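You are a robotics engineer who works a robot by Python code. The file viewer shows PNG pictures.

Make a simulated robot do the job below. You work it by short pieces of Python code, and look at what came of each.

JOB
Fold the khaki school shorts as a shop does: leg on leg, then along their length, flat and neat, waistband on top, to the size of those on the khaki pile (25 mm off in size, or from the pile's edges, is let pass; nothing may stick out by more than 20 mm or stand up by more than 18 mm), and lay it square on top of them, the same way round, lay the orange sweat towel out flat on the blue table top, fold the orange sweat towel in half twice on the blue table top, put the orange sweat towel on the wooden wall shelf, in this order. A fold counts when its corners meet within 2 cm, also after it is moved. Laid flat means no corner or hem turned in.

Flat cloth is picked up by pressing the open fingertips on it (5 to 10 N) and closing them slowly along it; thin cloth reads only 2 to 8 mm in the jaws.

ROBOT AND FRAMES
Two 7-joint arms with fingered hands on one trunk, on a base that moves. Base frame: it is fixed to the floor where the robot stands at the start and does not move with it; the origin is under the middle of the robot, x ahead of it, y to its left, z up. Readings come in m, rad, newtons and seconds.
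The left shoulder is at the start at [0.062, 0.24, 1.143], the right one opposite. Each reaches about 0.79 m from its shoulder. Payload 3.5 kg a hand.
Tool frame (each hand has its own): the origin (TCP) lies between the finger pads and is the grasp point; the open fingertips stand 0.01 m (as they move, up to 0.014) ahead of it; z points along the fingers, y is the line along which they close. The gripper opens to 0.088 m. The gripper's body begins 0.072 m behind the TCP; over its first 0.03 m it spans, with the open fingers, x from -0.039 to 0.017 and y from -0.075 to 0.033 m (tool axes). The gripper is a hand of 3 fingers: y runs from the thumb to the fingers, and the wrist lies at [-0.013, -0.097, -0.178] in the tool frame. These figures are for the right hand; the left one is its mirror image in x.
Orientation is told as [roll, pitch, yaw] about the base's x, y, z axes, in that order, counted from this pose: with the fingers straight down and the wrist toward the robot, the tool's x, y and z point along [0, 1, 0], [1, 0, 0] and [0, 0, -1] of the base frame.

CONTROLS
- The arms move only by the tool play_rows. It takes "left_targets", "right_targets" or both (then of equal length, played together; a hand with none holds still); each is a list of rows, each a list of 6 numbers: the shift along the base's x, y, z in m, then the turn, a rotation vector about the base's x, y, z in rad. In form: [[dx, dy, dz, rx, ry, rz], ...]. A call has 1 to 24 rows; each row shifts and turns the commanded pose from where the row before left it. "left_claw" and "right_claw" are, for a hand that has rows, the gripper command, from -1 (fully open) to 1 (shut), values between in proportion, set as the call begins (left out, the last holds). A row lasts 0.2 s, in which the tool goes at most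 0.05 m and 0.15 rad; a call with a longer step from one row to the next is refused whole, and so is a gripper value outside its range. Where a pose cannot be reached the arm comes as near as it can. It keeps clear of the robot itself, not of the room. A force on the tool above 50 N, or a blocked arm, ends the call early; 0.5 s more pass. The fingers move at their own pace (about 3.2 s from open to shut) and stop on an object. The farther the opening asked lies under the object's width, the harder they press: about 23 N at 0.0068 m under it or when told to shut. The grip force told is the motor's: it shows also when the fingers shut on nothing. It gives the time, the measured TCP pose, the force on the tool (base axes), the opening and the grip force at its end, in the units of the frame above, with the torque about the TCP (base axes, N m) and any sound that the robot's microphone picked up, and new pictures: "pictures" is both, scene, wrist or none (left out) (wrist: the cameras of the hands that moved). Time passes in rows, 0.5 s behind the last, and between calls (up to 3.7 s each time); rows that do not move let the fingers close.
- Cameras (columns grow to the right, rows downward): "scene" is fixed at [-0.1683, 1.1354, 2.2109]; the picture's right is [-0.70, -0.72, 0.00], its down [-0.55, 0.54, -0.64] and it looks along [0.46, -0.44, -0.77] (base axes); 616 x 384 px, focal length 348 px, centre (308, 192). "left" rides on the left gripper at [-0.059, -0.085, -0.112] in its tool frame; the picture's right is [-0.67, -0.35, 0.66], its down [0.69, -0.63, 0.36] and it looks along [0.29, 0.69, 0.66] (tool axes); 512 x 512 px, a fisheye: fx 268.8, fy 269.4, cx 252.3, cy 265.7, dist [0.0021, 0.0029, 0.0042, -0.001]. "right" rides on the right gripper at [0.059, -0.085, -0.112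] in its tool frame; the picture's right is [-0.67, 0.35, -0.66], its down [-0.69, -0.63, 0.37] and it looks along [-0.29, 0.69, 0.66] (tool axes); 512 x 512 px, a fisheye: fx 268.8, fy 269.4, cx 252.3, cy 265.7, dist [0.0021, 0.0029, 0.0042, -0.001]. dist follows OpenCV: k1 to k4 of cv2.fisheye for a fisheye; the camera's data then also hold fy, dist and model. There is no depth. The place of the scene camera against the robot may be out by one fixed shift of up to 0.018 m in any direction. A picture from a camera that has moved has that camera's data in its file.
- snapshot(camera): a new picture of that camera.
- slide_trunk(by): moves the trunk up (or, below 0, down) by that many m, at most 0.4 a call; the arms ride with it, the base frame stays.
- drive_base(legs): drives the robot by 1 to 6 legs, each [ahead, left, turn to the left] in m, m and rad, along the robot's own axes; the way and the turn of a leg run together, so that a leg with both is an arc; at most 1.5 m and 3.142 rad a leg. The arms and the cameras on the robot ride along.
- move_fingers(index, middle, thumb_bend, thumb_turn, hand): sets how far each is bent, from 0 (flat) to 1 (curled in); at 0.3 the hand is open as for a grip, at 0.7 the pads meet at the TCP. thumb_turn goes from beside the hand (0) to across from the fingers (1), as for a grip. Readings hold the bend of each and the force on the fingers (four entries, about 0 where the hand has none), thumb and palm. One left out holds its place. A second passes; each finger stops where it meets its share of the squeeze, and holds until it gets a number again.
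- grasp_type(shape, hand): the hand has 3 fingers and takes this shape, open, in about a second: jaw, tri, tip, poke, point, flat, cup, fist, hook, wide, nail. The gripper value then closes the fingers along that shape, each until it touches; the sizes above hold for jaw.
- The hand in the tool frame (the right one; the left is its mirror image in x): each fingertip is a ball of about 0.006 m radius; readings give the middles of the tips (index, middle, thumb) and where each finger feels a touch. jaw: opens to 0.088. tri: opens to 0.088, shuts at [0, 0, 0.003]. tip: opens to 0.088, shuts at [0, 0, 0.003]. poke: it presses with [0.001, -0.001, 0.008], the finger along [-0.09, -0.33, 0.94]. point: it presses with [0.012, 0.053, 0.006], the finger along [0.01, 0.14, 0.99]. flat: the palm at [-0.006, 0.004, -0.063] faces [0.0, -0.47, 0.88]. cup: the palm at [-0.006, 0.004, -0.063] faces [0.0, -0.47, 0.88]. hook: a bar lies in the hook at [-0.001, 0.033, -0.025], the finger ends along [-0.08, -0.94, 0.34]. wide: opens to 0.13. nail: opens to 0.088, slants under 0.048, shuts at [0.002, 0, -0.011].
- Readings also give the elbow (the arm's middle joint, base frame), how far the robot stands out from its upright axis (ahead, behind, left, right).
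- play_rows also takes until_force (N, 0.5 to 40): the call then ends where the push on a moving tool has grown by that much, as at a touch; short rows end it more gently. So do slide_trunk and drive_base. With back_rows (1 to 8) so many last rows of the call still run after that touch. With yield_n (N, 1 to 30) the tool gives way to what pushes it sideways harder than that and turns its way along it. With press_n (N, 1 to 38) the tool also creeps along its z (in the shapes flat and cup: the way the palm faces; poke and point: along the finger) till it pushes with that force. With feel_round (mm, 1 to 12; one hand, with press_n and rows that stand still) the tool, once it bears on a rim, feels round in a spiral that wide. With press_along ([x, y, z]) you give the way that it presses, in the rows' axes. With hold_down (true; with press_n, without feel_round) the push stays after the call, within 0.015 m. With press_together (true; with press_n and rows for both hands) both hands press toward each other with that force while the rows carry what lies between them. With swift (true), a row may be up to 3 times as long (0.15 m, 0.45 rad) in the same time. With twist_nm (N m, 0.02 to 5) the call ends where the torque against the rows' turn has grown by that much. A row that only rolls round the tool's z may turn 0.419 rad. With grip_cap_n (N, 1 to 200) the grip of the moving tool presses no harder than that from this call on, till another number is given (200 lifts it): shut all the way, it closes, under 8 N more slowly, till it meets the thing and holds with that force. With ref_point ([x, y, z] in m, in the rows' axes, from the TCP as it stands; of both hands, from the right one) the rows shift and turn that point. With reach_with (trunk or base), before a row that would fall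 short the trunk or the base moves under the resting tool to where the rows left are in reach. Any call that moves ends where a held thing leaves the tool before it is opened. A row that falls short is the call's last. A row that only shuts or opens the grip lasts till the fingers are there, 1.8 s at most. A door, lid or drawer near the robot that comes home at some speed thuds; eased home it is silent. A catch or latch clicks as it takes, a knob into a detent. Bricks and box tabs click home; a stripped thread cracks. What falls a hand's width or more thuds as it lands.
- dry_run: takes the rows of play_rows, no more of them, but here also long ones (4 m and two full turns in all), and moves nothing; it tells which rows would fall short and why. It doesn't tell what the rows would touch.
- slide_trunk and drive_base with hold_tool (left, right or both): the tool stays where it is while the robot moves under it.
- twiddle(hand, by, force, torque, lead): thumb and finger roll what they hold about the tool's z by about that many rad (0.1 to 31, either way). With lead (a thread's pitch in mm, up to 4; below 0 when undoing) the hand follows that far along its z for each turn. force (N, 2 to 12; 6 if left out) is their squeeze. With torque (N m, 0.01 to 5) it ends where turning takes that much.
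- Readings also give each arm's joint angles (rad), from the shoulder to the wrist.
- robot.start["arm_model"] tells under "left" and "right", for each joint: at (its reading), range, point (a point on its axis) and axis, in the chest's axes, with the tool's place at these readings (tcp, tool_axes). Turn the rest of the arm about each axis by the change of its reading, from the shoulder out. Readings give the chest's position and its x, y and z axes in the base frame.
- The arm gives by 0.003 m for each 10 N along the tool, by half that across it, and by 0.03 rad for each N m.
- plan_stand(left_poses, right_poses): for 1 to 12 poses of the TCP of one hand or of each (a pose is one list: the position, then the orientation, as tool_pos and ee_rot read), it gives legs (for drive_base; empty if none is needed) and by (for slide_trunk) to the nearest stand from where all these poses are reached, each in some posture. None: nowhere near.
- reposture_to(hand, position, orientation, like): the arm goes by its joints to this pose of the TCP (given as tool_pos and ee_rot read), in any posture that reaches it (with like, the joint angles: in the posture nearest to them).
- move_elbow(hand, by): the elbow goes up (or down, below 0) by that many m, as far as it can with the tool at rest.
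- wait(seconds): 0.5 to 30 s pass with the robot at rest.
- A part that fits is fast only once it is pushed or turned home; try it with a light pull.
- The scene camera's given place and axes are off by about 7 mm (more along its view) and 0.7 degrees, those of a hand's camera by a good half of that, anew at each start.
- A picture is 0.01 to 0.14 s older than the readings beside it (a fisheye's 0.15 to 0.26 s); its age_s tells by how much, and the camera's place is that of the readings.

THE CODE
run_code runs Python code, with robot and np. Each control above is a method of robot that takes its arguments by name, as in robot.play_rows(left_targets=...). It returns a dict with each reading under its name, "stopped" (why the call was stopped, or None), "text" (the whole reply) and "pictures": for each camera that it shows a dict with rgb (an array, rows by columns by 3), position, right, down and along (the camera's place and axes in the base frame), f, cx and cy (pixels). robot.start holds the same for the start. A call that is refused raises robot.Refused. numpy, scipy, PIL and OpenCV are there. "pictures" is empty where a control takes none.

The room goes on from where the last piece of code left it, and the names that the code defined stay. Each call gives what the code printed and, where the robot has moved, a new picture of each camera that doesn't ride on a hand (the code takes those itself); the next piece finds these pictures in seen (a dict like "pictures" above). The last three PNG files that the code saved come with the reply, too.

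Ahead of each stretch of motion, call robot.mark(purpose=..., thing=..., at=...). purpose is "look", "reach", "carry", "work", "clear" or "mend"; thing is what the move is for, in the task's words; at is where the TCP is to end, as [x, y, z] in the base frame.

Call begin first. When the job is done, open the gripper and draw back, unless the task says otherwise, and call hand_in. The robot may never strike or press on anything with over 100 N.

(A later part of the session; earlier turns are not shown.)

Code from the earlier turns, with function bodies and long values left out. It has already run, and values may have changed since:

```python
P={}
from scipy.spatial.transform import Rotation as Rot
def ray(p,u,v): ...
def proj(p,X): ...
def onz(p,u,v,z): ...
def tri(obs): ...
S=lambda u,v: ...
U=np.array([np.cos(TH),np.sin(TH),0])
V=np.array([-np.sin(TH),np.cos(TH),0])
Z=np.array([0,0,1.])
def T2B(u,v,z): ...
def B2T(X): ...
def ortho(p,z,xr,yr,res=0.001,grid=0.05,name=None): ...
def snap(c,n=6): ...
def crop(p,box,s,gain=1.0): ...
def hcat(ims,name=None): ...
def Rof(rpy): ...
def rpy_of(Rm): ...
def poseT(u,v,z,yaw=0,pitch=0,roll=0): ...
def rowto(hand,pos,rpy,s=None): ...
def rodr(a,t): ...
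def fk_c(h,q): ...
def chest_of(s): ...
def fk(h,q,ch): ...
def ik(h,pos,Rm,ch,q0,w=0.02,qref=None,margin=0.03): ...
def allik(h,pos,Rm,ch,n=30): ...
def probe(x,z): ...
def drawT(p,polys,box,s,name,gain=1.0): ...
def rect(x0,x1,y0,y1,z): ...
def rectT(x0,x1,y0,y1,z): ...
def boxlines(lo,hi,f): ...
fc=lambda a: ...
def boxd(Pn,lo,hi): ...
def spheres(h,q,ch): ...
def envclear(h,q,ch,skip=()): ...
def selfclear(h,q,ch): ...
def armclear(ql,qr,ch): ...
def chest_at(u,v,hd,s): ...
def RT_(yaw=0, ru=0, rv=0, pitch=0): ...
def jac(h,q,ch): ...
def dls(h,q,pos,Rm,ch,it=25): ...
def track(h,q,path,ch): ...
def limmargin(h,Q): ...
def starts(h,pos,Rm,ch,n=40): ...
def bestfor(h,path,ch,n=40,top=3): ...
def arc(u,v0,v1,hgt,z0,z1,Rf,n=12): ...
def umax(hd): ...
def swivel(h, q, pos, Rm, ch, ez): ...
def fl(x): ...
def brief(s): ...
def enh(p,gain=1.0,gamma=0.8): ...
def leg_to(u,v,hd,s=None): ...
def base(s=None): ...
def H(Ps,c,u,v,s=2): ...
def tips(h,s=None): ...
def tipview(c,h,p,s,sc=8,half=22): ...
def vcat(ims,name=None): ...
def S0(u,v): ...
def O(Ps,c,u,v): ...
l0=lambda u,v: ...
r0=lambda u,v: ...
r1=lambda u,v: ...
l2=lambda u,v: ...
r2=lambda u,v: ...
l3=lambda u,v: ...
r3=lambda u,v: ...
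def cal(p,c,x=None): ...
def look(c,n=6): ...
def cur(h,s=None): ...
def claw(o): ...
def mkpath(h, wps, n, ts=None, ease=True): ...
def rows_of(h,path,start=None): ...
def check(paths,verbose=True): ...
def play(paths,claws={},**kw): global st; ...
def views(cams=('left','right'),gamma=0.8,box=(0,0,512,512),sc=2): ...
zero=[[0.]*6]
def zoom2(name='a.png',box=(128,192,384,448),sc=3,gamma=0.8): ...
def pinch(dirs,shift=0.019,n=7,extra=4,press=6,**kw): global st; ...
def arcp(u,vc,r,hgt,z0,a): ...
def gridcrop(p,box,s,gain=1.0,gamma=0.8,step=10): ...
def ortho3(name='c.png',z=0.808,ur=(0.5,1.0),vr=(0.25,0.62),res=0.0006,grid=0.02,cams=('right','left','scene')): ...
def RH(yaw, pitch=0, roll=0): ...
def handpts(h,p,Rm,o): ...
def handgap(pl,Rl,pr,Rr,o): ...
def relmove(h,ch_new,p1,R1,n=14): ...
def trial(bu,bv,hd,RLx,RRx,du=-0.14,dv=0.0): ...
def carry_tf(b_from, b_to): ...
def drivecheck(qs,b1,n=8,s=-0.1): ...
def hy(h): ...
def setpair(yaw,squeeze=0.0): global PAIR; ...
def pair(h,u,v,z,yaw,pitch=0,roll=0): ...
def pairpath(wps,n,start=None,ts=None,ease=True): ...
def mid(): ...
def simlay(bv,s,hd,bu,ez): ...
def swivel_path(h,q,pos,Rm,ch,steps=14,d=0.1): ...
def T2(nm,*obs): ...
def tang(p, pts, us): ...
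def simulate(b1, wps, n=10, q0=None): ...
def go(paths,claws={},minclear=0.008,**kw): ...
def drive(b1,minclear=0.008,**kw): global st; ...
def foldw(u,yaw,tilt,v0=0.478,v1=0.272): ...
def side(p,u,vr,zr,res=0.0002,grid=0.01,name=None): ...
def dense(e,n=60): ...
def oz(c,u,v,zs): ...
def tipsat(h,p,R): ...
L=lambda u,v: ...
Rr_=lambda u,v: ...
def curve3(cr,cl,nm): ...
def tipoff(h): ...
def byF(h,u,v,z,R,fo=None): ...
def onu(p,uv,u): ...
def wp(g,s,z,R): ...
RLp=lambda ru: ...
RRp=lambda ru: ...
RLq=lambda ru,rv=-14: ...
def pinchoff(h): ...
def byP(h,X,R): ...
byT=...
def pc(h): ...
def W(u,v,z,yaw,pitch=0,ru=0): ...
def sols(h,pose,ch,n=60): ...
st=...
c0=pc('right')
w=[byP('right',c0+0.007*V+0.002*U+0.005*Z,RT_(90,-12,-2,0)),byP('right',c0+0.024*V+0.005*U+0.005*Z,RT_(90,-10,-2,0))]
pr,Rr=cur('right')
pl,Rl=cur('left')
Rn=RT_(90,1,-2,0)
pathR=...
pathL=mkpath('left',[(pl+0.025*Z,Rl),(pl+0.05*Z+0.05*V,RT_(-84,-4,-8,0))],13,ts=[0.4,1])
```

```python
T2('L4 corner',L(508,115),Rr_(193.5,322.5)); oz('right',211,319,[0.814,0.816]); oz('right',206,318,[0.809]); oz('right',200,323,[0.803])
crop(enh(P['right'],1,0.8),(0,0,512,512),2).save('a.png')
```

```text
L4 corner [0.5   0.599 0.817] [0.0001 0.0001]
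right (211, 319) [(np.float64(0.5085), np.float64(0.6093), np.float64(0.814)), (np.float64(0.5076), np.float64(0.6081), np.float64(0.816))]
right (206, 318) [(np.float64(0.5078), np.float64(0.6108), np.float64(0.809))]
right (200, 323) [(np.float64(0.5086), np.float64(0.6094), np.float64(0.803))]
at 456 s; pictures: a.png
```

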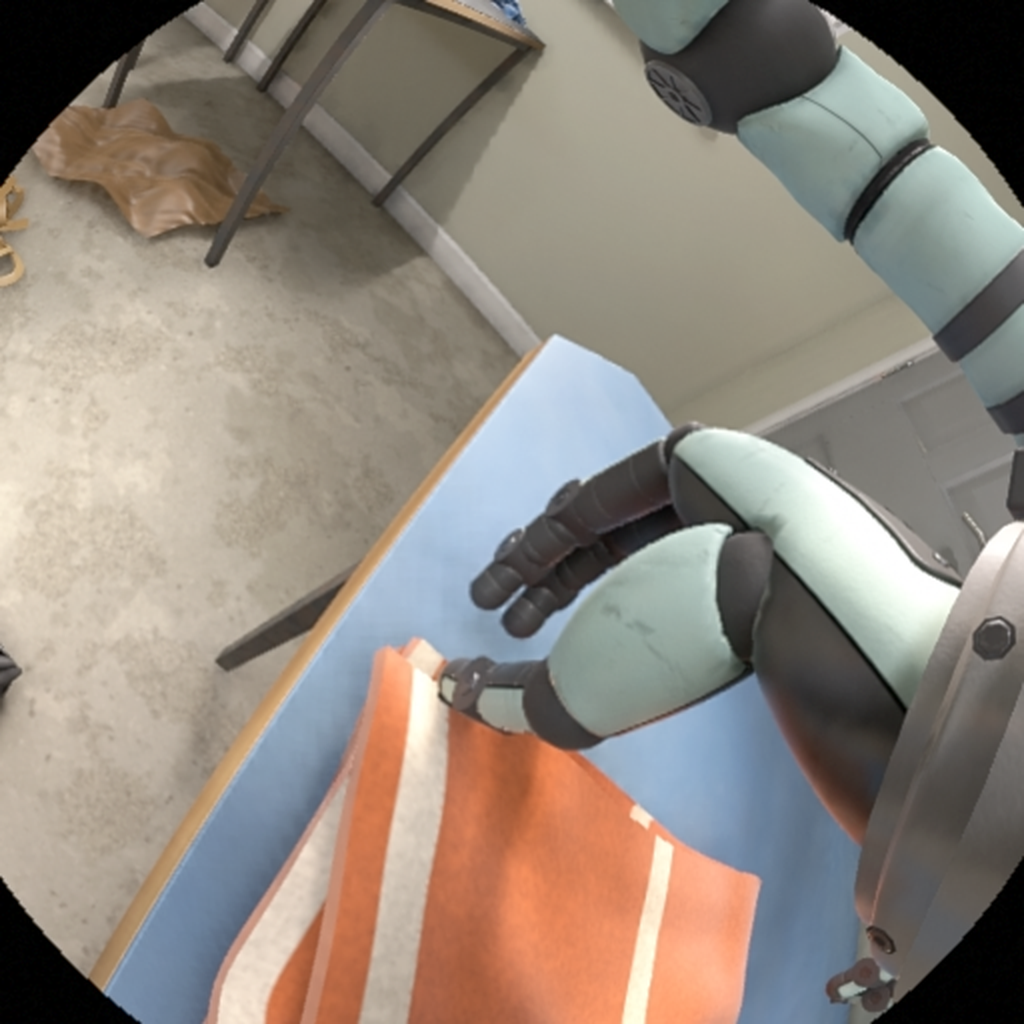

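```python
pr,Rr=cur('right')
pathR=mkpath('right',[(pr+0.02*Z,Rr),(pr+0.055*Z-0.016*V+0.003*U,RT_(84,0,-2,0))],6)
robot.mark(purpose='clear',thing='orange sweat towel, folded twice',at=fl(pathR[-1][0]))
if go({'right':pathR+[pathR[-1]]*4}): pass
P['left']=look('left',6); P['right']=look('right',6)
hcat([gridcrop(P['left'],(442,85,512,165),10),gridcrop(P['right'],(145,290,225,370),10)],'a.png')
crop(enh(P['right'],1,0.8),(0,0,512,512),2).save('b.png')
crop(enh(P['left'],1,0.8),(0,0,512,512),2).save('c.png')
```

```text
right ikerr 0.0003 (0.081, 'hand-table') (0.106, 'upper-trunk') lim 0.49 maxstep 0.013 0.031 qend [ 1.85  0.17 -1.19  1.45  1.67 -1.21  0.54] elbow [0.514 0.219 1.032]
arms (0.074, 'Lcam-Rfing')
dry: ['every row is in reach']
t 458.1 stopped None
left T [0.7004 0.6103 0.8727] rot [0.126, -0.079, -1.175] F [-1.1, -0.4, 2.2] open 0.0812 grip 0.0 ff [0.0, 0.0, 0.0, 0.0, 0.1, 0.1] q [1.155, 1.131, -0.532, 1.485, 2.332, -1.599, -0.548] (0.069, 'wrist-shelf')
right T [0.5245 0.6035 0.8758] rot [-0.028, -0.005, 1.77] F [-1.0, 1.0, -0.3] open 0.0168 grip 0.1 ff [0.0, 0.1, 0.0, 0.0, 0.0, 0.0] q [1.852, 0.18, -1.189, 1.464, 1.677, -1.208, 0.55] (0.127, 'hand-table')
  >> left_mean force: [-1.17, -0.31, 2.3]
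  >> right_mean force: [-0.77, 1.09, -0.26]
  >> right joints allow a turn about the tool's z of: [0.873, -0.873]
at 458 s; pictures: scene, a.png, b.png, c.png
```

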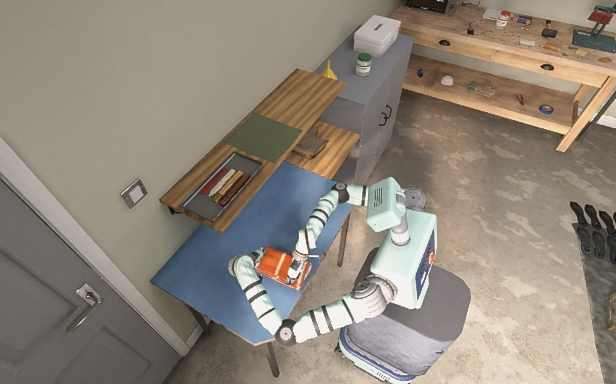

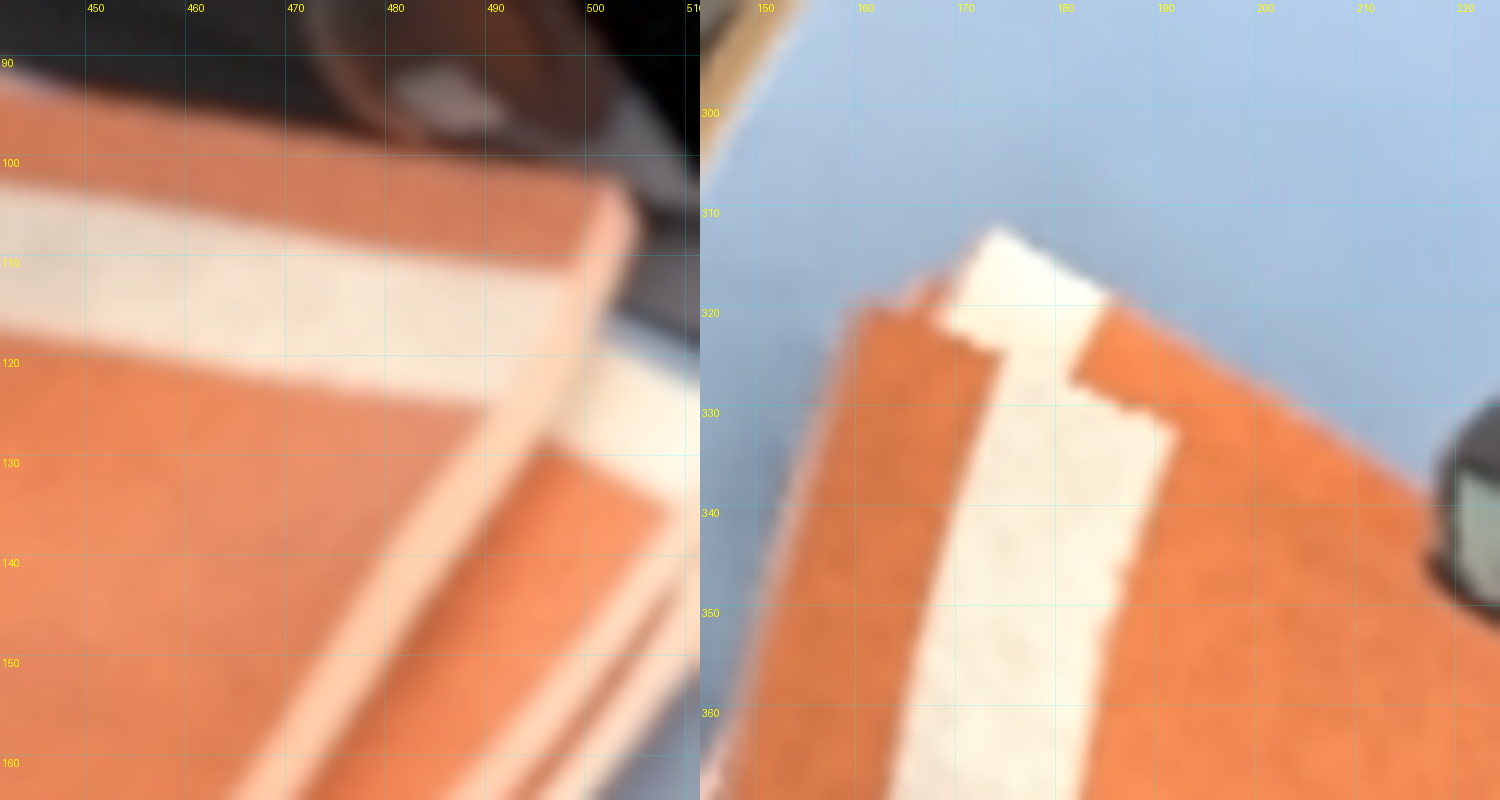

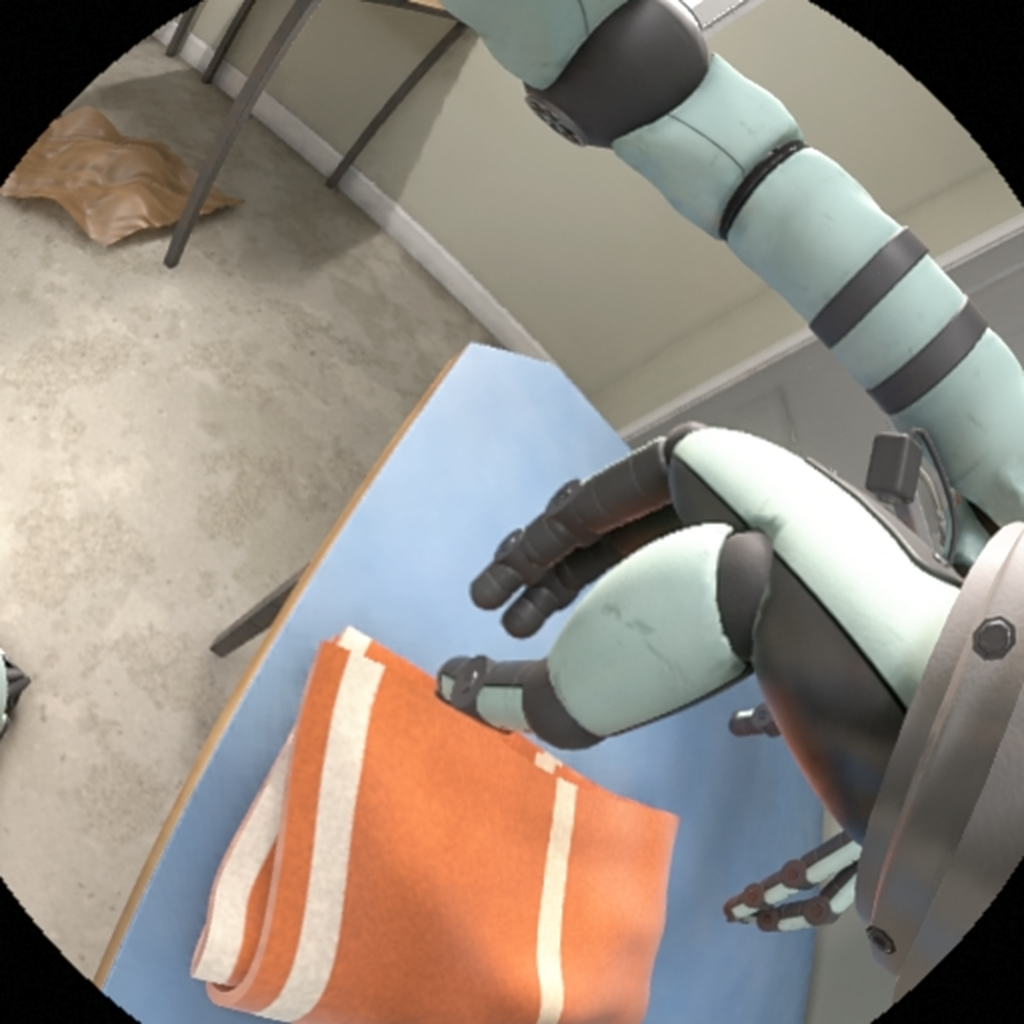

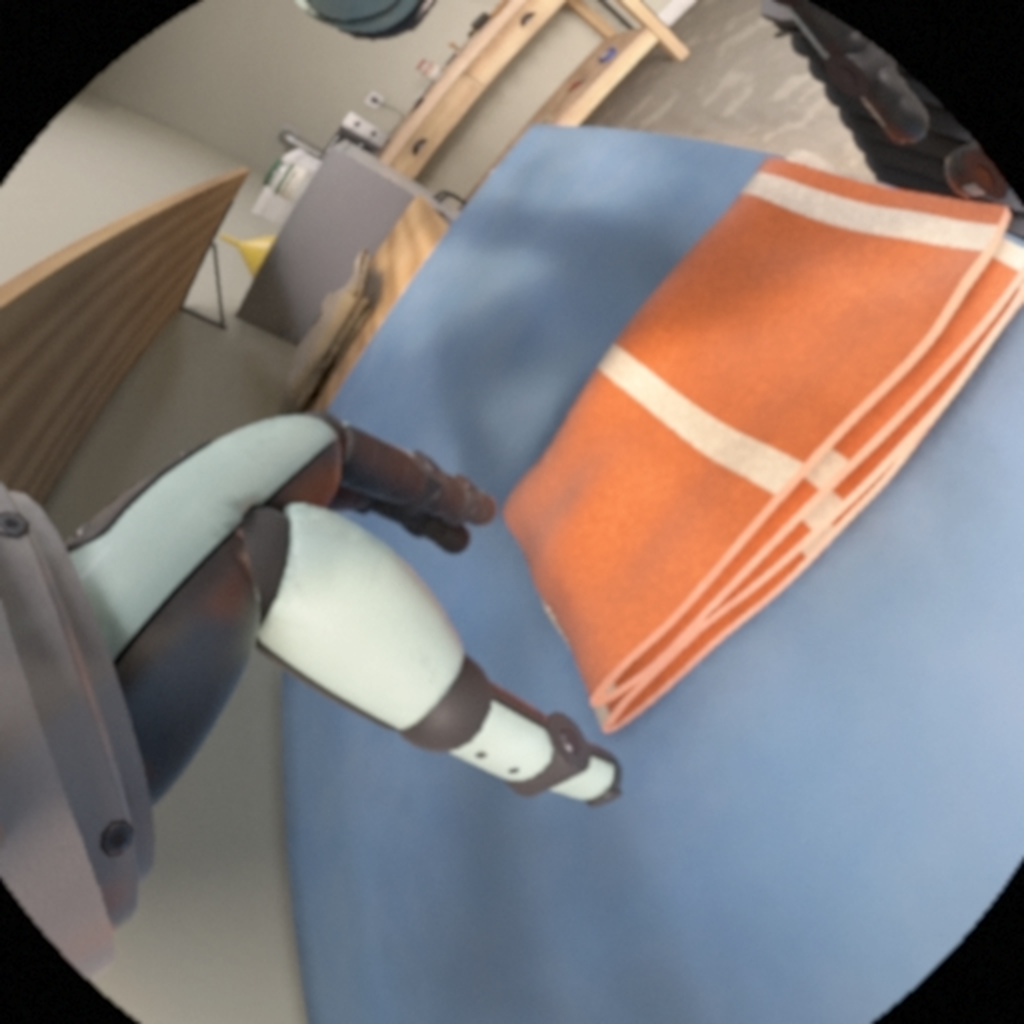

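```python
T2('L4 corner',L(503,103),Rr_(161,319.5)); T2('L4 stripe a',L(498.5,112),Rr_(175,324.5)); T2('L4 stripe b',L(490.5,125),Rr_(192.5,332.5)); T2('L3 stripe',L(509,136),Rr_(186,319))
oz('right',174.5,312,[0.816,0.818]); oz('right',168,317,[0.803])
T2('far top',L(297,352),Rr_(339,409)); oz('left',304,365,[0.804,0.808])
ortho3('c.png',0.815,(0.48,0.78),(0.44,0.68),0.0005,0.02)
```

```text
L4 corner [0.499 0.596 0.826] [0.0001 0.0001]
L4 stripe a [0.509 0.599 0.827] [0.0001 0.0001]
L4 stripe b [0.522 0.601 0.827] [0.0003 0.0003]
L3 stripe [0.517 0.611 0.818] [0.0002 0.0002]
right (174.5, 312) [(np.float64(0.5079), np.float64(0.6112), np.float64(0.816)), (np.float64(0.5072), np.float64(0.6102), np.float64(0.818))]
right (168, 317) [(np.float64(0.5092), np.float64(0.6109), np.float64(0.803))]
far top [0.721 0.616 0.822] [0.0002 0.0002]
left (304, 365) [(np.float64(0.732), np.float64(0.6195), np.float64(0.804)), (np.float64(0.7293), np.float64(0.6214), np.float64(0.808))]
at 458 s; pictures: c.png
```

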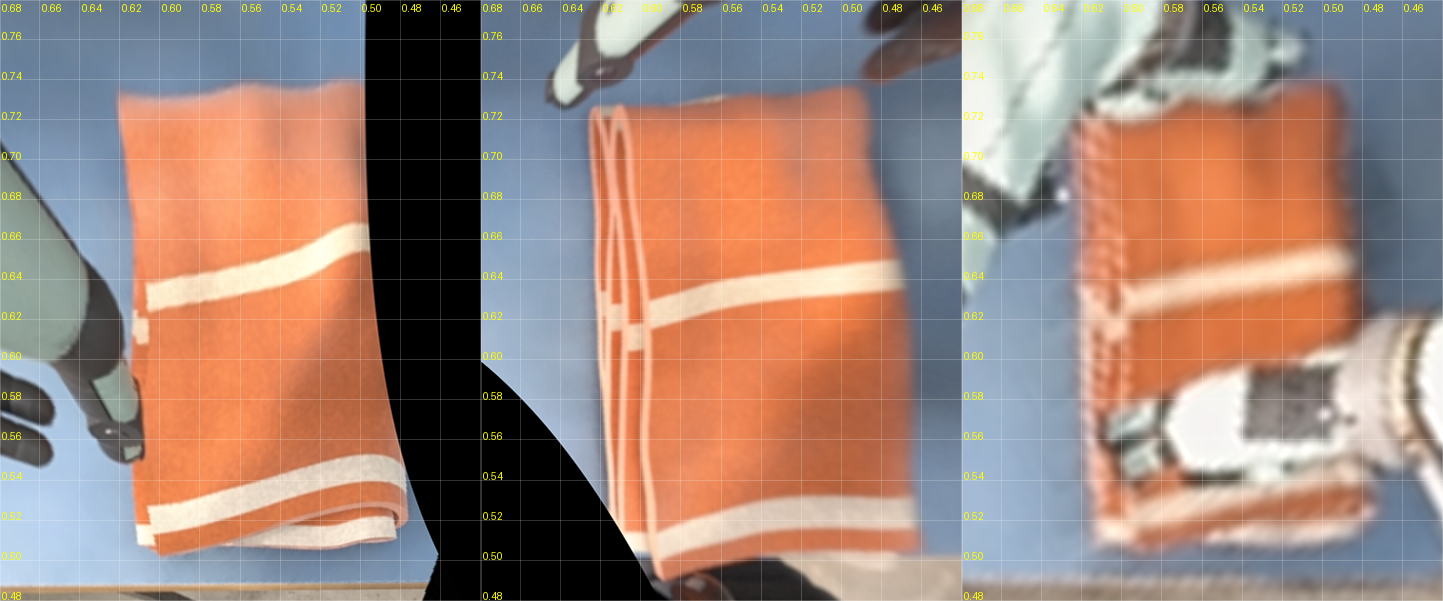

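```python
Rn=RT_(80,0,-2,0)
w=[(T2B(0.540,0.53,0.872),RT_(82,0,-2,0)),(T2B(0.546,0.498,0.856),Rn),(T2B(0.547,0.499,0.845),Rn),(T2B(0.550,0.506,0.8235),Rn)]
robot.mark(purpose='work',thing='orange sweat towel: pat the second fold flat',at=fl(w[-1][0]))
pa=mkpath('right',w,15,ts=[0.33,0.55,0.66,1])
go({'right':pa+[pa[-1]]*4})
print(np.round([B2T(t) for t in tips('right')],4))
P['left']=look('left',4); P['right']=look('right',4)
crop(enh(P['right'],1,0.8),(0,0,512,512),2).save('b.png')
crop(enh(P['left'],1,0.8),(0,0,512,512),2).save('c.png')
```

```text
right ikerr 0.0004 (0.072, 'hand-table') (0.112, 'upper-trunk') lim 0.60 maxstep 0.017 0.014 qend [ 1.65  0.45 -1.23  1.74  1.54 -1.16  0.58] elbow [0.524 0.122 0.993]
arms (0.078, 'Lcam-Rfing')
dry: ['every row is in reach']
t 462.4 stopped None
left T [0.7002 0.6102 0.8727] rot [0.126, -0.079, -1.175] F [-1.5, 0.1, 2.1] open 0.0812 grip 0.0 ff [0.0, 0.0, 0.0, 0.0, 0.1, 0.0] q [1.154, 1.131, -0.532, 1.484, 2.334, -1.599, -0.55] (0.069, 'wrist-shelf')
right T [0.5491 0.5059 0.824 ] rot [-0.04, -0.007, 1.702] F [0.4, -2.2, 2.2] open 0.0157 grip 0.1 ff [0.0, 0.1, 0.0, 0.0, 0.0, 0.0] q [1.658, 0.457, -1.232, 1.761, 1.531, -1.164, 0.592] (0.075, 'hand-table')
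  >> left_mean force: [-1.53, 0.13, 2.1]
  >> right_mean force: [0.94, -2.52, 2.2]
  >> right joints allow a turn about the tool's z of: [1.745, -1.745]
[[0.5463 0.5202 0.8212]
 [0.5615 0.5178 0.8199]
 [0.5468 0.4926 0.8205]]
at 462 s; pictures: scene, b.png, c.png
```

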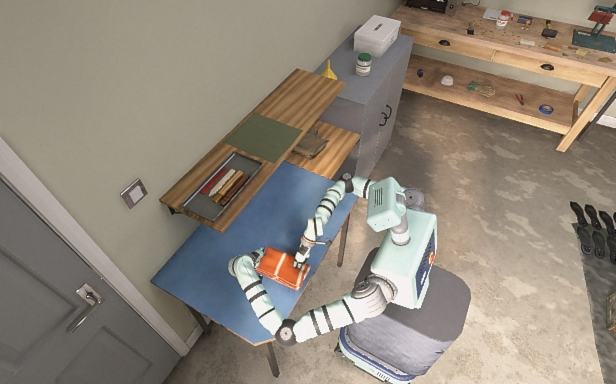

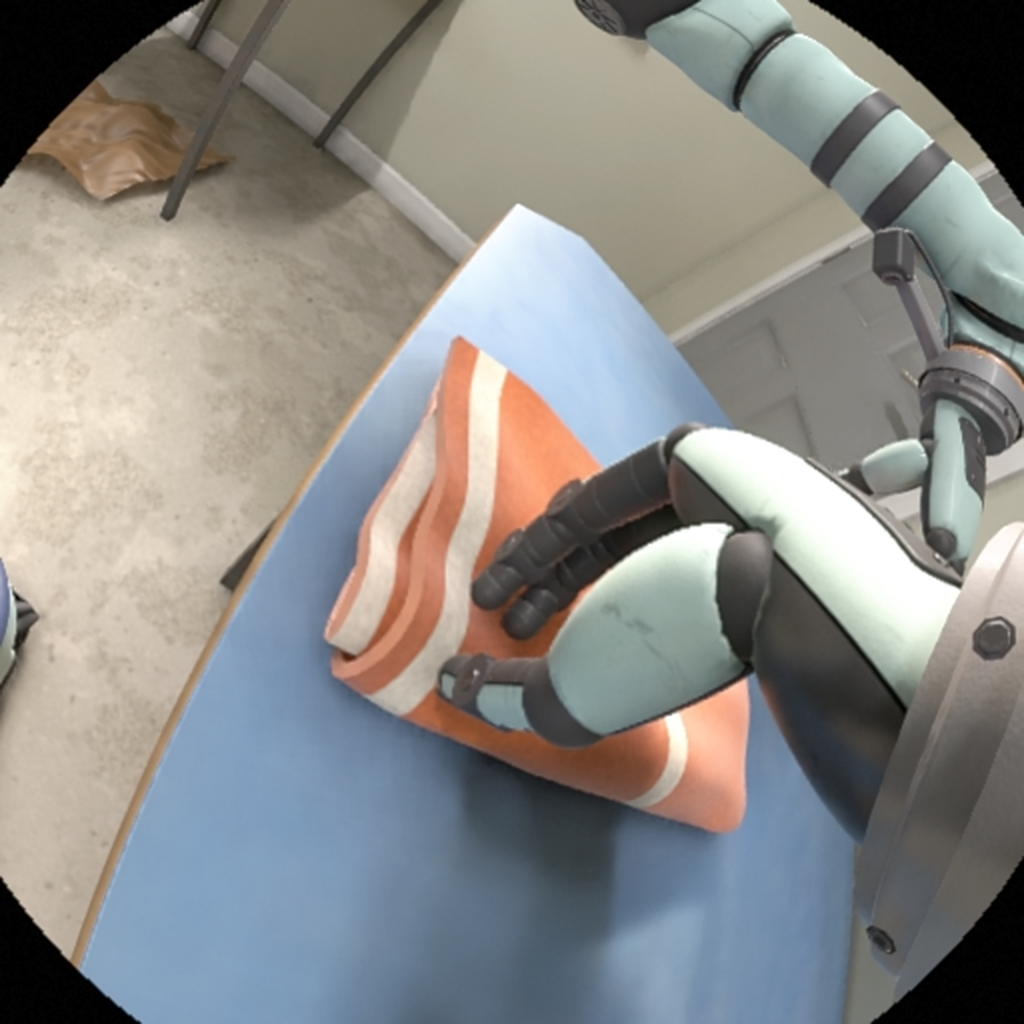

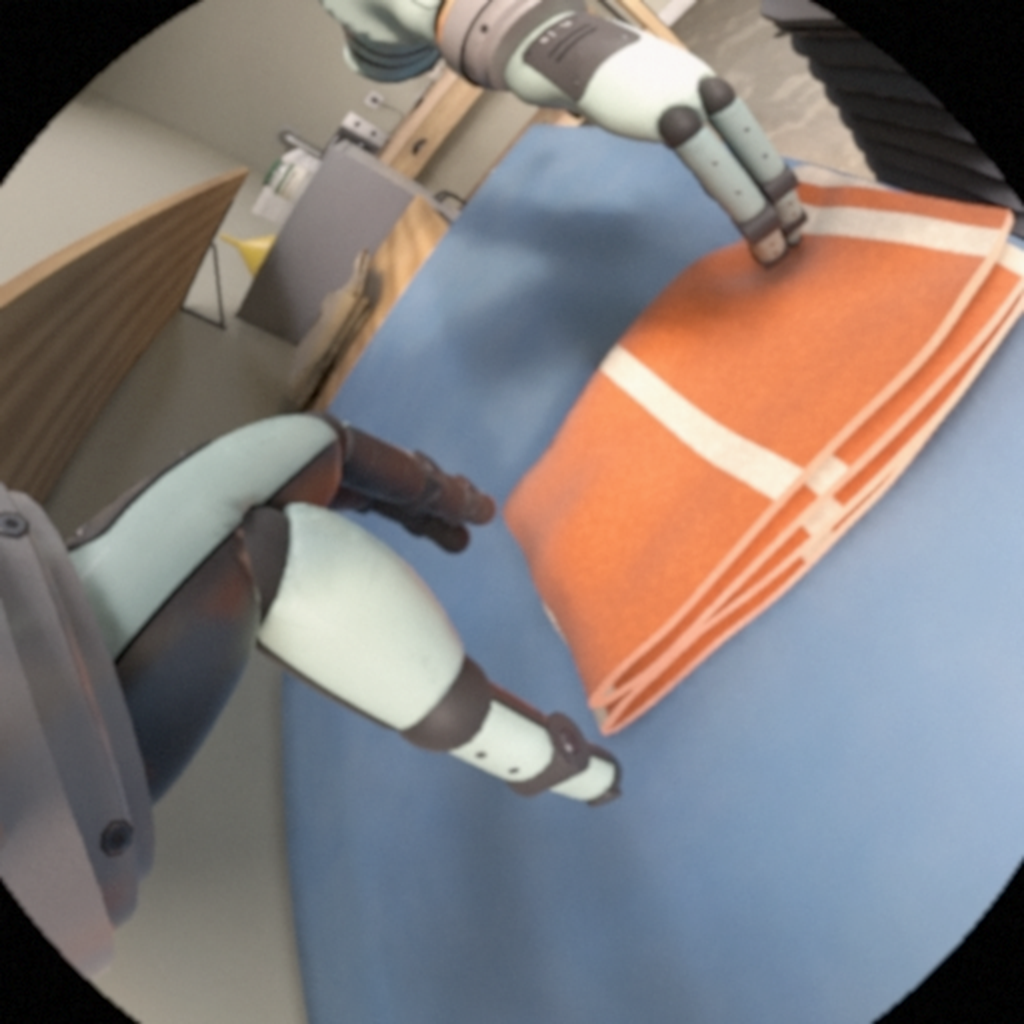

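```python
pr,Rr=cur('right')
w=[(pr+0.025*Z,Rr),(T2B(0.56,0.47,0.885),RT_(70,0,-2,0)),(T2B(0.585,0.33,0.90),RT_(35,0,0,-5))]
robot.mark(purpose='clear',thing='orange sweat towel, folded twice',at=fl(w[-1][0]))
go({'right':mkpath('right',w,12,ts=[0.2,0.45,1])})
P['left']=look('left',6)
gridcrop(P['left'],(442,85,512,165),10).save('a.png')
def Wr(u,v,z,yaw,roll): return (T2B(u,v,z),RT_(yaw)@Rot.from_euler('y',np.radians(roll)).as_matrix())
for b in [(-0.07,0.43,0),(-0.11,0.43,0)]:
  for roll in (0,-8,8):
    print('=====',b,roll)
    Q=simulate(b,{'left':[Wr(0.62,0.532,0.86,-68,roll),Wr(0.62,0.532,0.823,-68,roll),Wr(0.626,0.50,0.823,-43,roll),Wr(0.625,0.46,0.823,-18,roll),Wr(0.60,0.435,0.823,7,roll),Wr(0.5405,0.425,0.823,19.5,roll)]})
  simulate(b,{'right':[W(0.40,0.33,0.87,15,-35),W(0.43,0.33,0.815,10,-58),W(0.484,0.338,0.806,10,-58),W(0.482,0.338,0.822,10,-38),W(0.52,0.338,0.90,8,-15),W(0.56,0.338,0.97,8,0)]})
  simulate(b,{'left':[W(0.53,0.43,0.86,15,0),W(0.44,0.51,0.86,-5,-35),W(0.43,0.525,0.815,-10,-58),W(0.484,0.518,0.806,-10,-58),W(0.482,0.518,0.822,-10,-38),W(0.52,0.518,0.90,-8,-15),W(0.56,0.518,0.97,-8,0)]},q0={'left':Q['left'][-1]})
```

```text
right ikerr 0.0004 (0.079, 'hand-table') (0.121, 'wrist-trunk') lim 0.26 maxstep 0.025 0.121 qend [ 1.72  1.03 -1.2   2.26  1.42 -1.41  1.52] elbow [ 0.48  -0.031  1.068]
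arms (0.105, 'Lfing-Rfing')
dry: ['every row is in reach']
t 465.4 stopped None
left T [0.7005 0.61   0.8726] rot [0.126, -0.079, -1.175] F [-1.4, 0.3, 2.2] open 0.0812 grip 0.1 ff [0.0, 0.0, 0.0, 0.0, 0.1, 0.1] q [1.154, 1.131, -0.532, 1.482, 2.334, -1.599, -0.55] (0.068, 'wrist-shelf')
right T [0.5858 0.3297 0.8991] rot [0.003, -0.087, 0.915] F [0.4, 1.2, 0.3] open 0.0148 grip 0.1 ff [0.0, 0.0, 0.0, 0.0, 0.0, 0.0] q [1.717, 1.042, -1.196, 2.262, 1.426, -1.405, 1.522] (0.15, 'hand-table')
  >> right joints allow a turn about the tool's z of: [1.92, -2.094]
===== (-0.07, 0.43, 0) 0
left start [0.524 0.679 0.876] ikerr 0.0004 (0.072, 'hand-table') (0.147, 'upper-trunk') lim 0.58 qend [ 1.65  0.46 -1.19  1.47  1.44 -2.04  2.31] elbow [0.349 0.675 0.994]
===== (-0.07, 0.43, 0) -8
left start [0.524 0.679 0.876] ikerr 0.0004 (0.071, 'hand-table') (0.155, 'upper-trunk') lim 0.57 qend [ 1.67  0.55 -1.26  1.57  1.38 -1.84  2.35] elbow [0.349 0.701 1.007]
===== (-0.07, 0.43, 0) 8
left start [0.524 0.679 0.876] ikerr 0.0004 (0.071, 'hand-table') (0.137, 'upper-trunk') lim 0.59 qend [ 1.61  0.34 -1.08  1.34  1.46 -2.27  2.27] elbow [0.345 0.646 0.974]
right start [0.409 0.398 0.901] ikerr 0.0249 (0.058, 'hand-table') (-0.067, 'elbow-trunk') lim 0.02 qend [ 1.52 -0.33  0.58  1.63  0.37 -2.43  0.62] elbow [0.283 0.358 0.931]
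left start [0.541 0.425 0.823] ikerr 0.0002 (0.058, 'hand-table') (0.105, 'wrist-trunk') lim 0.08 qend [ 2.    0.96 -1.36  1.64  1.73 -1.49  1.49] elbow [0.315 0.788 1.13 ]
===== (-0.11, 0.43, 0) 0
left start [0.484 0.679 0.876] ikerr 0.0004 (0.072, 'hand-table') (0.136, 'upper-trunk') lim 0.34 qend [ 1.74  0.43 -1.28  1.26  1.42 -1.83  2.14] elbow [0.312 0.659 1.016]
===== (-0.11, 0.43, 0) -8
left start [0.484 0.679 0.876] ikerr 0.1719 (0.069, 'hand-table') (0.097, 'upper-trunk') lim 0.02 qend [ 1.91  0.11 -1.42  0.06  1.91 -1.34  1.12] elbow [0.292 0.553 1.036]
===== (-0.11, 0.43, 0) 8
left start [0.484 0.679 0.876] ikerr 0.0004 (0.071, 'hand-table') (0.126, 'upper-trunk') lim 0.60 qend [ 1.68  0.3  -1.13  1.12  1.37 -2.05  2.06] elbow [0.307 0.628 0.992]
right start [0.369 0.398 0.901] ikerr 0.0002 (0.058, 'hand-table') (0.115, 'wrist-trunk') lim 0.02 qend [ 1.87  0.87 -1.17  1.44  1.68 -1.57  1.34] elbow [0.289 0.092 1.095]
left start [0.541 0.425 0.823] ikerr 0.0002 (0.058, 'hand-table') (0.132, 'upper-trunk') lim 0.20 qend [ 2.    0.88 -1.37  1.43  1.73 -1.43  1.34] elbow [0.285 0.766 1.125]
at 465 s; pictures: scene, a.png
```

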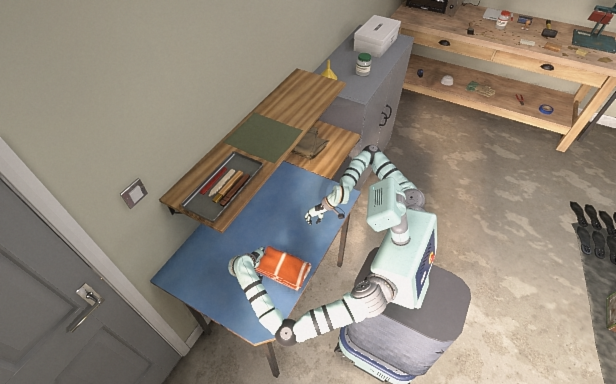

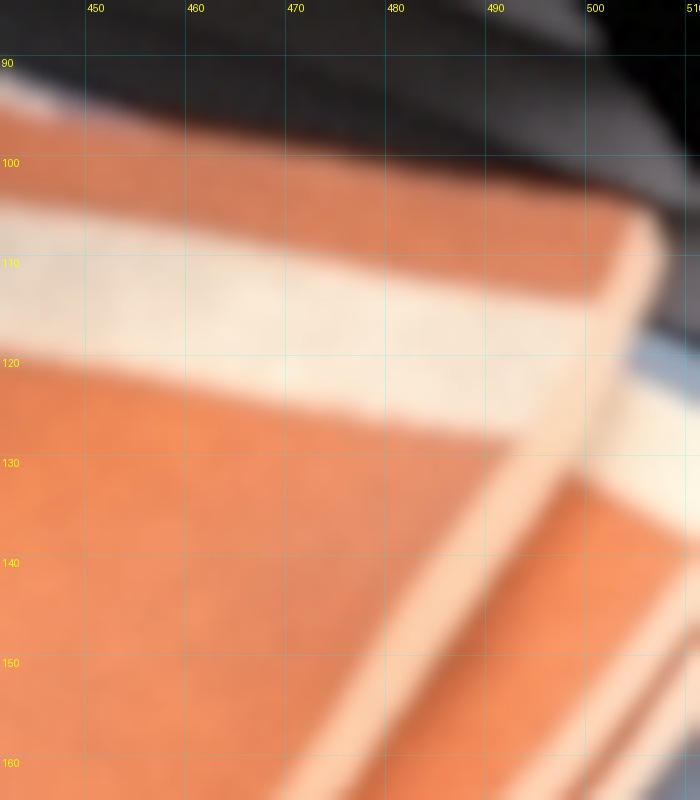

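```python
for b in [(-0.135,0.43,0),(-0.16,0.43,0)]:
    print('=====',b)
    roll=11
    Q=simulate(b,{'left':[Wr(0.612,0.535,0.86,-64,roll),Wr(0.612,0.535,0.823,-64,roll),Wr(0.618,0.50,0.823,-39,roll),Wr(0.622,0.46,0.823,-14,roll),Wr(0.60,0.43,0.823,11,roll),Wr(0.5405,0.42,0.823,23.5,roll)]})
    Q2=simulate(b,{'right':[W(0.41,0.33,0.87,18,-35),W(0.43,0.33,0.815,12,-56),W(0.484,0.338,0.806,12,-56),W(0.482,0.338,0.822,12,-38),W(0.52,0.338,0.90,10,-15),W(0.56,0.338,0.97,10,0)]})
    print(np.round(Q2['right'][9::10],2))
    Q3=simulate(b,{'left':[W(0.53,0.43,0.86,15,0),W(0.44,0.51,0.86,-5,-35),W(0.43,0.525,0.815,-12,-56),W(0.484,0.518,0.806,-12,-56),W(0.482,0.518,0.822,-12,-38),W(0.52,0.518,0.90,-10,-15),W(0.56,0.518,0.97,-10,0)]},q0={'left':Q['left'][-1]})
    print(np.round(Q3['left'][9::10],2))
    c=carry_tf(base(),b)(*chest_of(st))
    print('pin vs right grip',armclear(Q['left'][-1],Q2['right'][29],c),armclear(Q['left'][-1],Q2['right'][39],c),'both',armclear(Q3['left'][49],Q2['right'][39],c),armclear(Q3['left'][-1],Q2['right'][-1],c))
```

```text
===== (-0.135, 0.43, 0)
left start [0.459 0.679 0.876] ikerr 0.0275 (0.069, 'hand-table') (0.068, 'upper-trunk') lim 0.04 qend [ 1.92 -0.15 -1.08  0.07  1.19 -1.63  1.54] elbow [0.23  0.487 1.026]
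right start [0.344 0.398 0.901] ikerr 0.0001 (0.058, 'hand-table') (0.125, 'wrist-trunk') lim 0.15 qend [ 1.86  0.81 -1.13  1.29  1.66 -1.54  1.19] elbow [0.271 0.108 1.087]
[[ 1.25  1.15 -1.14  2.36  0.44 -1.38  1.87]
 [ 0.98  0.95 -1.23  2.14 -0.34 -1.43  2.14]
 [ 1.07  0.88 -1.24  1.93 -0.35 -1.3   2.18]
 [ 1.23  0.96 -1.2   2.03  0.23 -1.31  1.92]
 [ 1.62  0.96 -1.16  1.79  1.14 -1.37  1.55]
 [ 1.86  0.81 -1.13  1.29  1.66 -1.54  1.19]]
left start [0.554 0.411 0.822] ikerr 0.3553 (-0.06, 'hand-table') (0.068, 'upper-trunk') lim 0.04 qend [ 1.68  0.31 -0.1   0.07  1.12 -1.02 -0.09] elbow [0.287 0.649 1.015]
[[ 1.96 -0.09 -0.35  0.07  0.61 -1.52  1.31]
 [ 1.86 -0.09 -1.55  0.07  1.16 -0.95  1.24]
 [ 1.5  -0.09 -1.52  0.07 -0.32 -0.72  2.31]
 [ 1.52 -0.09 -1.52  0.07 -0.32 -0.7   2.31]
 [ 1.51 -0.09 -1.52  0.07 -0.3  -0.57  2.31]
 [ 1.68  0.21 -0.1   0.07  0.85 -0.76 -0.03]
 [ 1.68  0.31 -0.1   0.07  1.12 -1.02 -0.09]]
pin vs right grip (0.039, 'Lcam-Rfing') (0.018, 'Lcam-Rfing') both (0.052, 'Lwrist-Rfing') (0.197, 'Lcam-Rfing')
===== (-0.16, 0.43, 0)
left start [0.434 0.679 0.876] ikerr 0.0301 (0.069, 'hand-table') (0.071, 'upper-trunk') lim 0.02 qend [ 1.93 -0.13 -1.48  0.06  1.56 -1.55  1.5 ] elbow [0.208 0.492 1.019]
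right start [0.319 0.398 0.901] ikerr 0.0001 (0.058, 'hand-table') (0.128, 'wrist-trunk') lim 0.23 qend [ 1.87  0.74 -1.13  1.12  1.65 -1.5   1.08] elbow [0.252 0.128 1.086]
[[ 1.26  1.12 -1.11  2.27  0.44 -1.3   1.81]
 [ 0.98  0.92 -1.16  2.06 -0.36 -1.32  2.1 ]
 [ 1.07  0.85 -1.18  1.83 -0.38 -1.19  2.14]
 [ 1.24  0.93 -1.17  1.93  0.23 -1.22  1.86]
 [ 1.63  0.92 -1.16  1.67  1.14 -1.3   1.47]
 [ 1.87  0.74 -1.13  1.12  1.65 -1.5   1.08]]
left start [0.542 0.419 0.823] ikerr 0.3312 (-0.059, 'hand-table') (0.071, 'upper-trunk') lim 0.03 qend [ 1.71  0.3   0.14  0.06  0.82 -0.98 -0.07] elbow [0.262 0.648 1.023]
[[ 1.96 -0.07 -0.56  0.06  0.8  -1.45  1.28]
 [ 1.84 -0.07 -1.57  0.06  1.15 -0.86  1.21]
 [ 1.52 -0.07 -1.62  0.06 -0.24 -0.65  2.31]
 [ 1.54 -0.07 -1.62  0.06 -0.24 -0.63  2.31]
 [ 1.53 -0.07 -1.62  0.06 -0.23 -0.49  2.31]
 [ 1.71  0.2   0.14  0.06  0.57 -0.75 -0.01]
 [ 1.71  0.3   0.14  0.06  0.82 -0.98 -0.07]]
pin vs right grip (0.029, 'Lcam-Rfing') (0.007, 'Lcam-Rfing') both (0.055, 'Lwrist-Rfing') (0.19, 'Lcam-Rfing')
at 465 s; pictures: none, as the robot has not moved
```

```python
robot.mark(purpose='reach',thing='orange sweat towel: stand for picking it up at the table edge',at=fl(T2B(0.62,0.532,0.823)))
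drive((-0.105,0.43,0))
P['scene']=look('scene',8); P['left']=look('left',6)
ortho3('c.png',0.815,(0.48,0.78),(0.44,0.68),0.0005,0.02,cams=('left','scene'))
crop(enh(P['left'],1,0.8),(0,0,512,512),2).save('a.png')
```

```text
drive clear (0.068, 'wrist-shelf')
t 467.6 stopped None
left T [0.4906 0.6816 0.8723] rot [0.126, -0.079, -1.173] F [-0.4, 1.6, -0.4] open 0.0812 grip 0.0 ff [0.0, 0.1, 0.0, 0.0, 0.1, 0.1] q [1.154, 1.131, -0.532, 1.482, 2.334, -1.599, -0.552] (0.124, 'hand-table')
right T [0.3768 0.4011 0.8991] rot [0.002, -0.086, 0.918] F [-1.4, 0.1, -0.4] open 0.0148 grip 0.1 ff [0.0, 0.1, 0.0, 0.0, 0.0, 0.0] q [1.717, 1.04, -1.196, 2.26, 1.428, -1.405, 1.52] (0.188, 'hand-table')
(np.float64(-0.1051), np.float64(0.4311), np.float64(0.08))
at 468 s; pictures: scene, c.png, a.png
```

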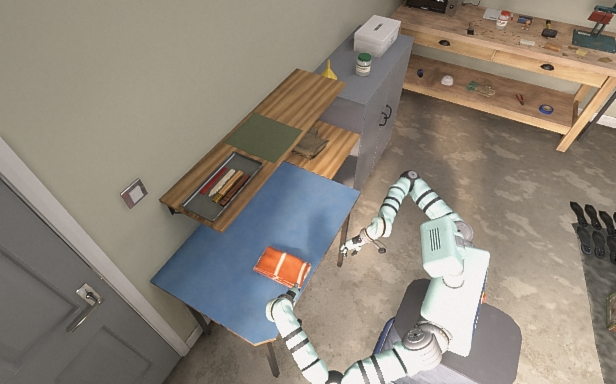

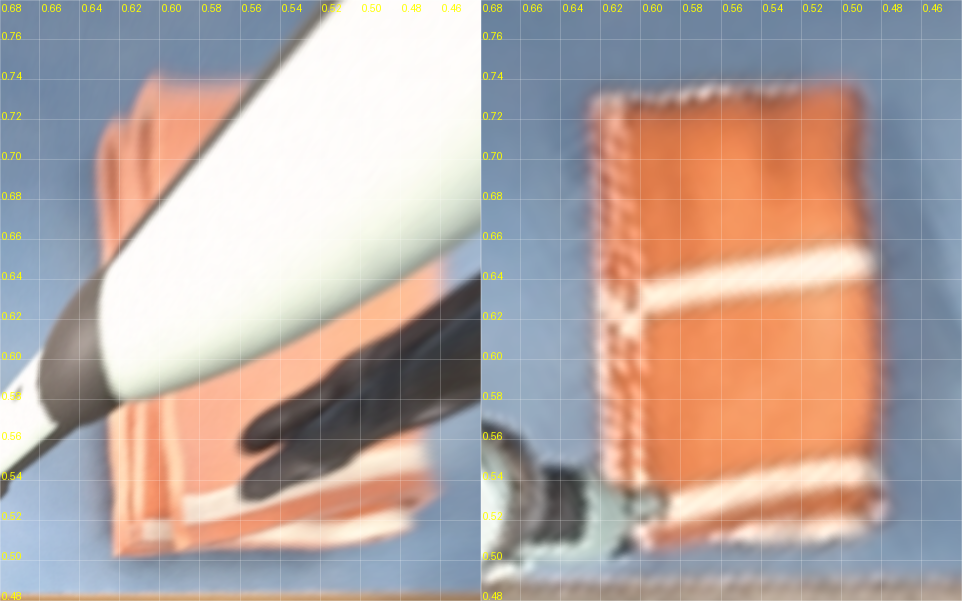

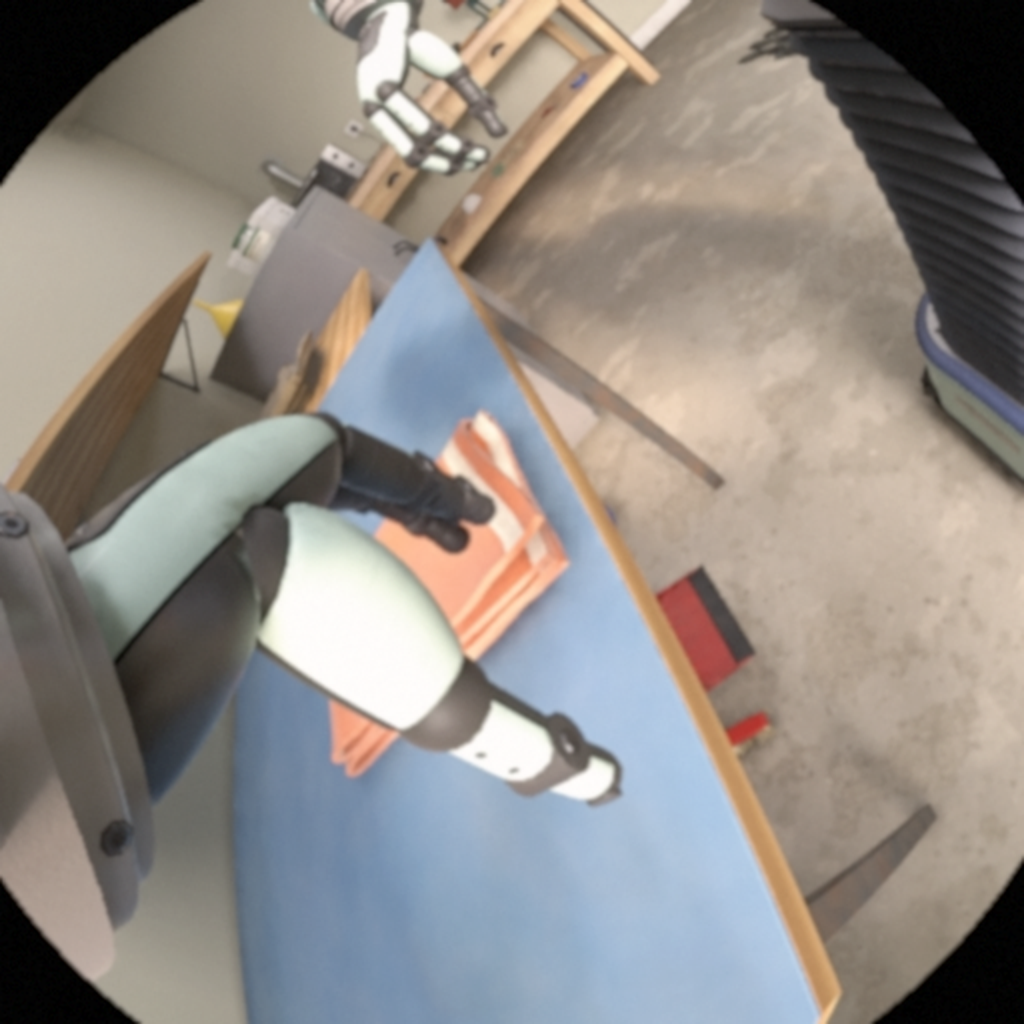

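```python
gridcrop(P['left'],(245,240,305,310),12).save('a.png')
oz('left',283.5,282,[0.802,0.804]); oz('left',270.5,258,[0.824,0.827])
roll=8
wl=[Wr(0.575,0.585,0.872,-73,8),Wr(0.619,0.534,0.852,-68,roll),Wr(0.62,0.533,0.8235,-68,roll)]
wr=[W(0.405,0.33,0.89,25,-20),W(0.42,0.275,0.865,16,-40)]
robot.mark(purpose='reach',thing='orange sweat towel: press on it to slide its open edge over the table edge',at=fl(wl[-1][0]))
go({'left':mkpath('left',wl,16,ts=[0.42,0.72,1]),'right':mkpath('right',wr,16)},claws={'left':0.05,'right':0.055})
print(np.round([B2T(t) for t in tips('left')],4))
P['left']=look('left',3); crop(enh(P['left'],1,0.8),(0,0,512,512),2).save('b.png')
```

```text
left (283.5, 282) [(np.float64(0.5108), np.float64(0.6109), np.float64(0.802)), (np.float64(0.5096), np.float64(0.6128), np.float64(0.804))]
left (270.5, 258) [(np.float64(0.4999), np.float64(0.6001), np.float64(0.824)), (np.float64(0.4981), np.float64(0.6036), np.float64(0.827))]
left ikerr 0.0002 (0.072, 'hand-table') (0.164, 'upper-trunk') lim 0.56 maxstep 0.024 0.041 qend [ 1.52  0.57 -0.77  0.83  1.84 -1.34 -0.44] elbow [0.306 0.724 0.977]
right ikerr 0.0003 (0.144, 'hand-table') (0.123, 'wrist-trunk') lim 0.04 maxstep 0.011 0.062 qend [ 1.07  1.34 -1.1   2.47  0.19 -1.29  1.97] elbow [ 0.165 -0.062  0.988]
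arms (0.212, 'Lfing-Rfing')
dry: ['every row is in reach']
t 472.0 stopped None
left T [0.62   0.5318 0.8246] rot [0.141, 0.004, -0.883] F [0.1, 2.1, 3.2] open 0.0493 grip 0.1 ff [0.0, 0.0, 0.0, 0.1, 0.1, 0.0] q [1.522, 0.569, -0.763, 0.846, 1.824, -1.353, -0.426] (0.075, 'hand-table')
right T [0.42   0.2758 0.8646] rot [-0.002, -0.695, 0.583] F [-0.3, 0.9, 1.4] open 0.056 grip 0.0 ff [0.0, 0.1, 0.1, 0.0, 0.1, 0.0] q [1.059, 1.335, -1.084, 2.473, 0.202, -1.299, 1.96] (0.147, 'hand-table')
  >> left joints allow a turn about the tool's z of: [0.175, -2.443]
  >> right joints allow a turn about the tool's z of: [1.92, -5.061]
[[0.6277 0.5018 0.8219]
 [0.6403 0.5068 0.8227]
 [0.6082 0.5616 0.8214]]
at 472 s; pictures: scene, a.png, b.png
```

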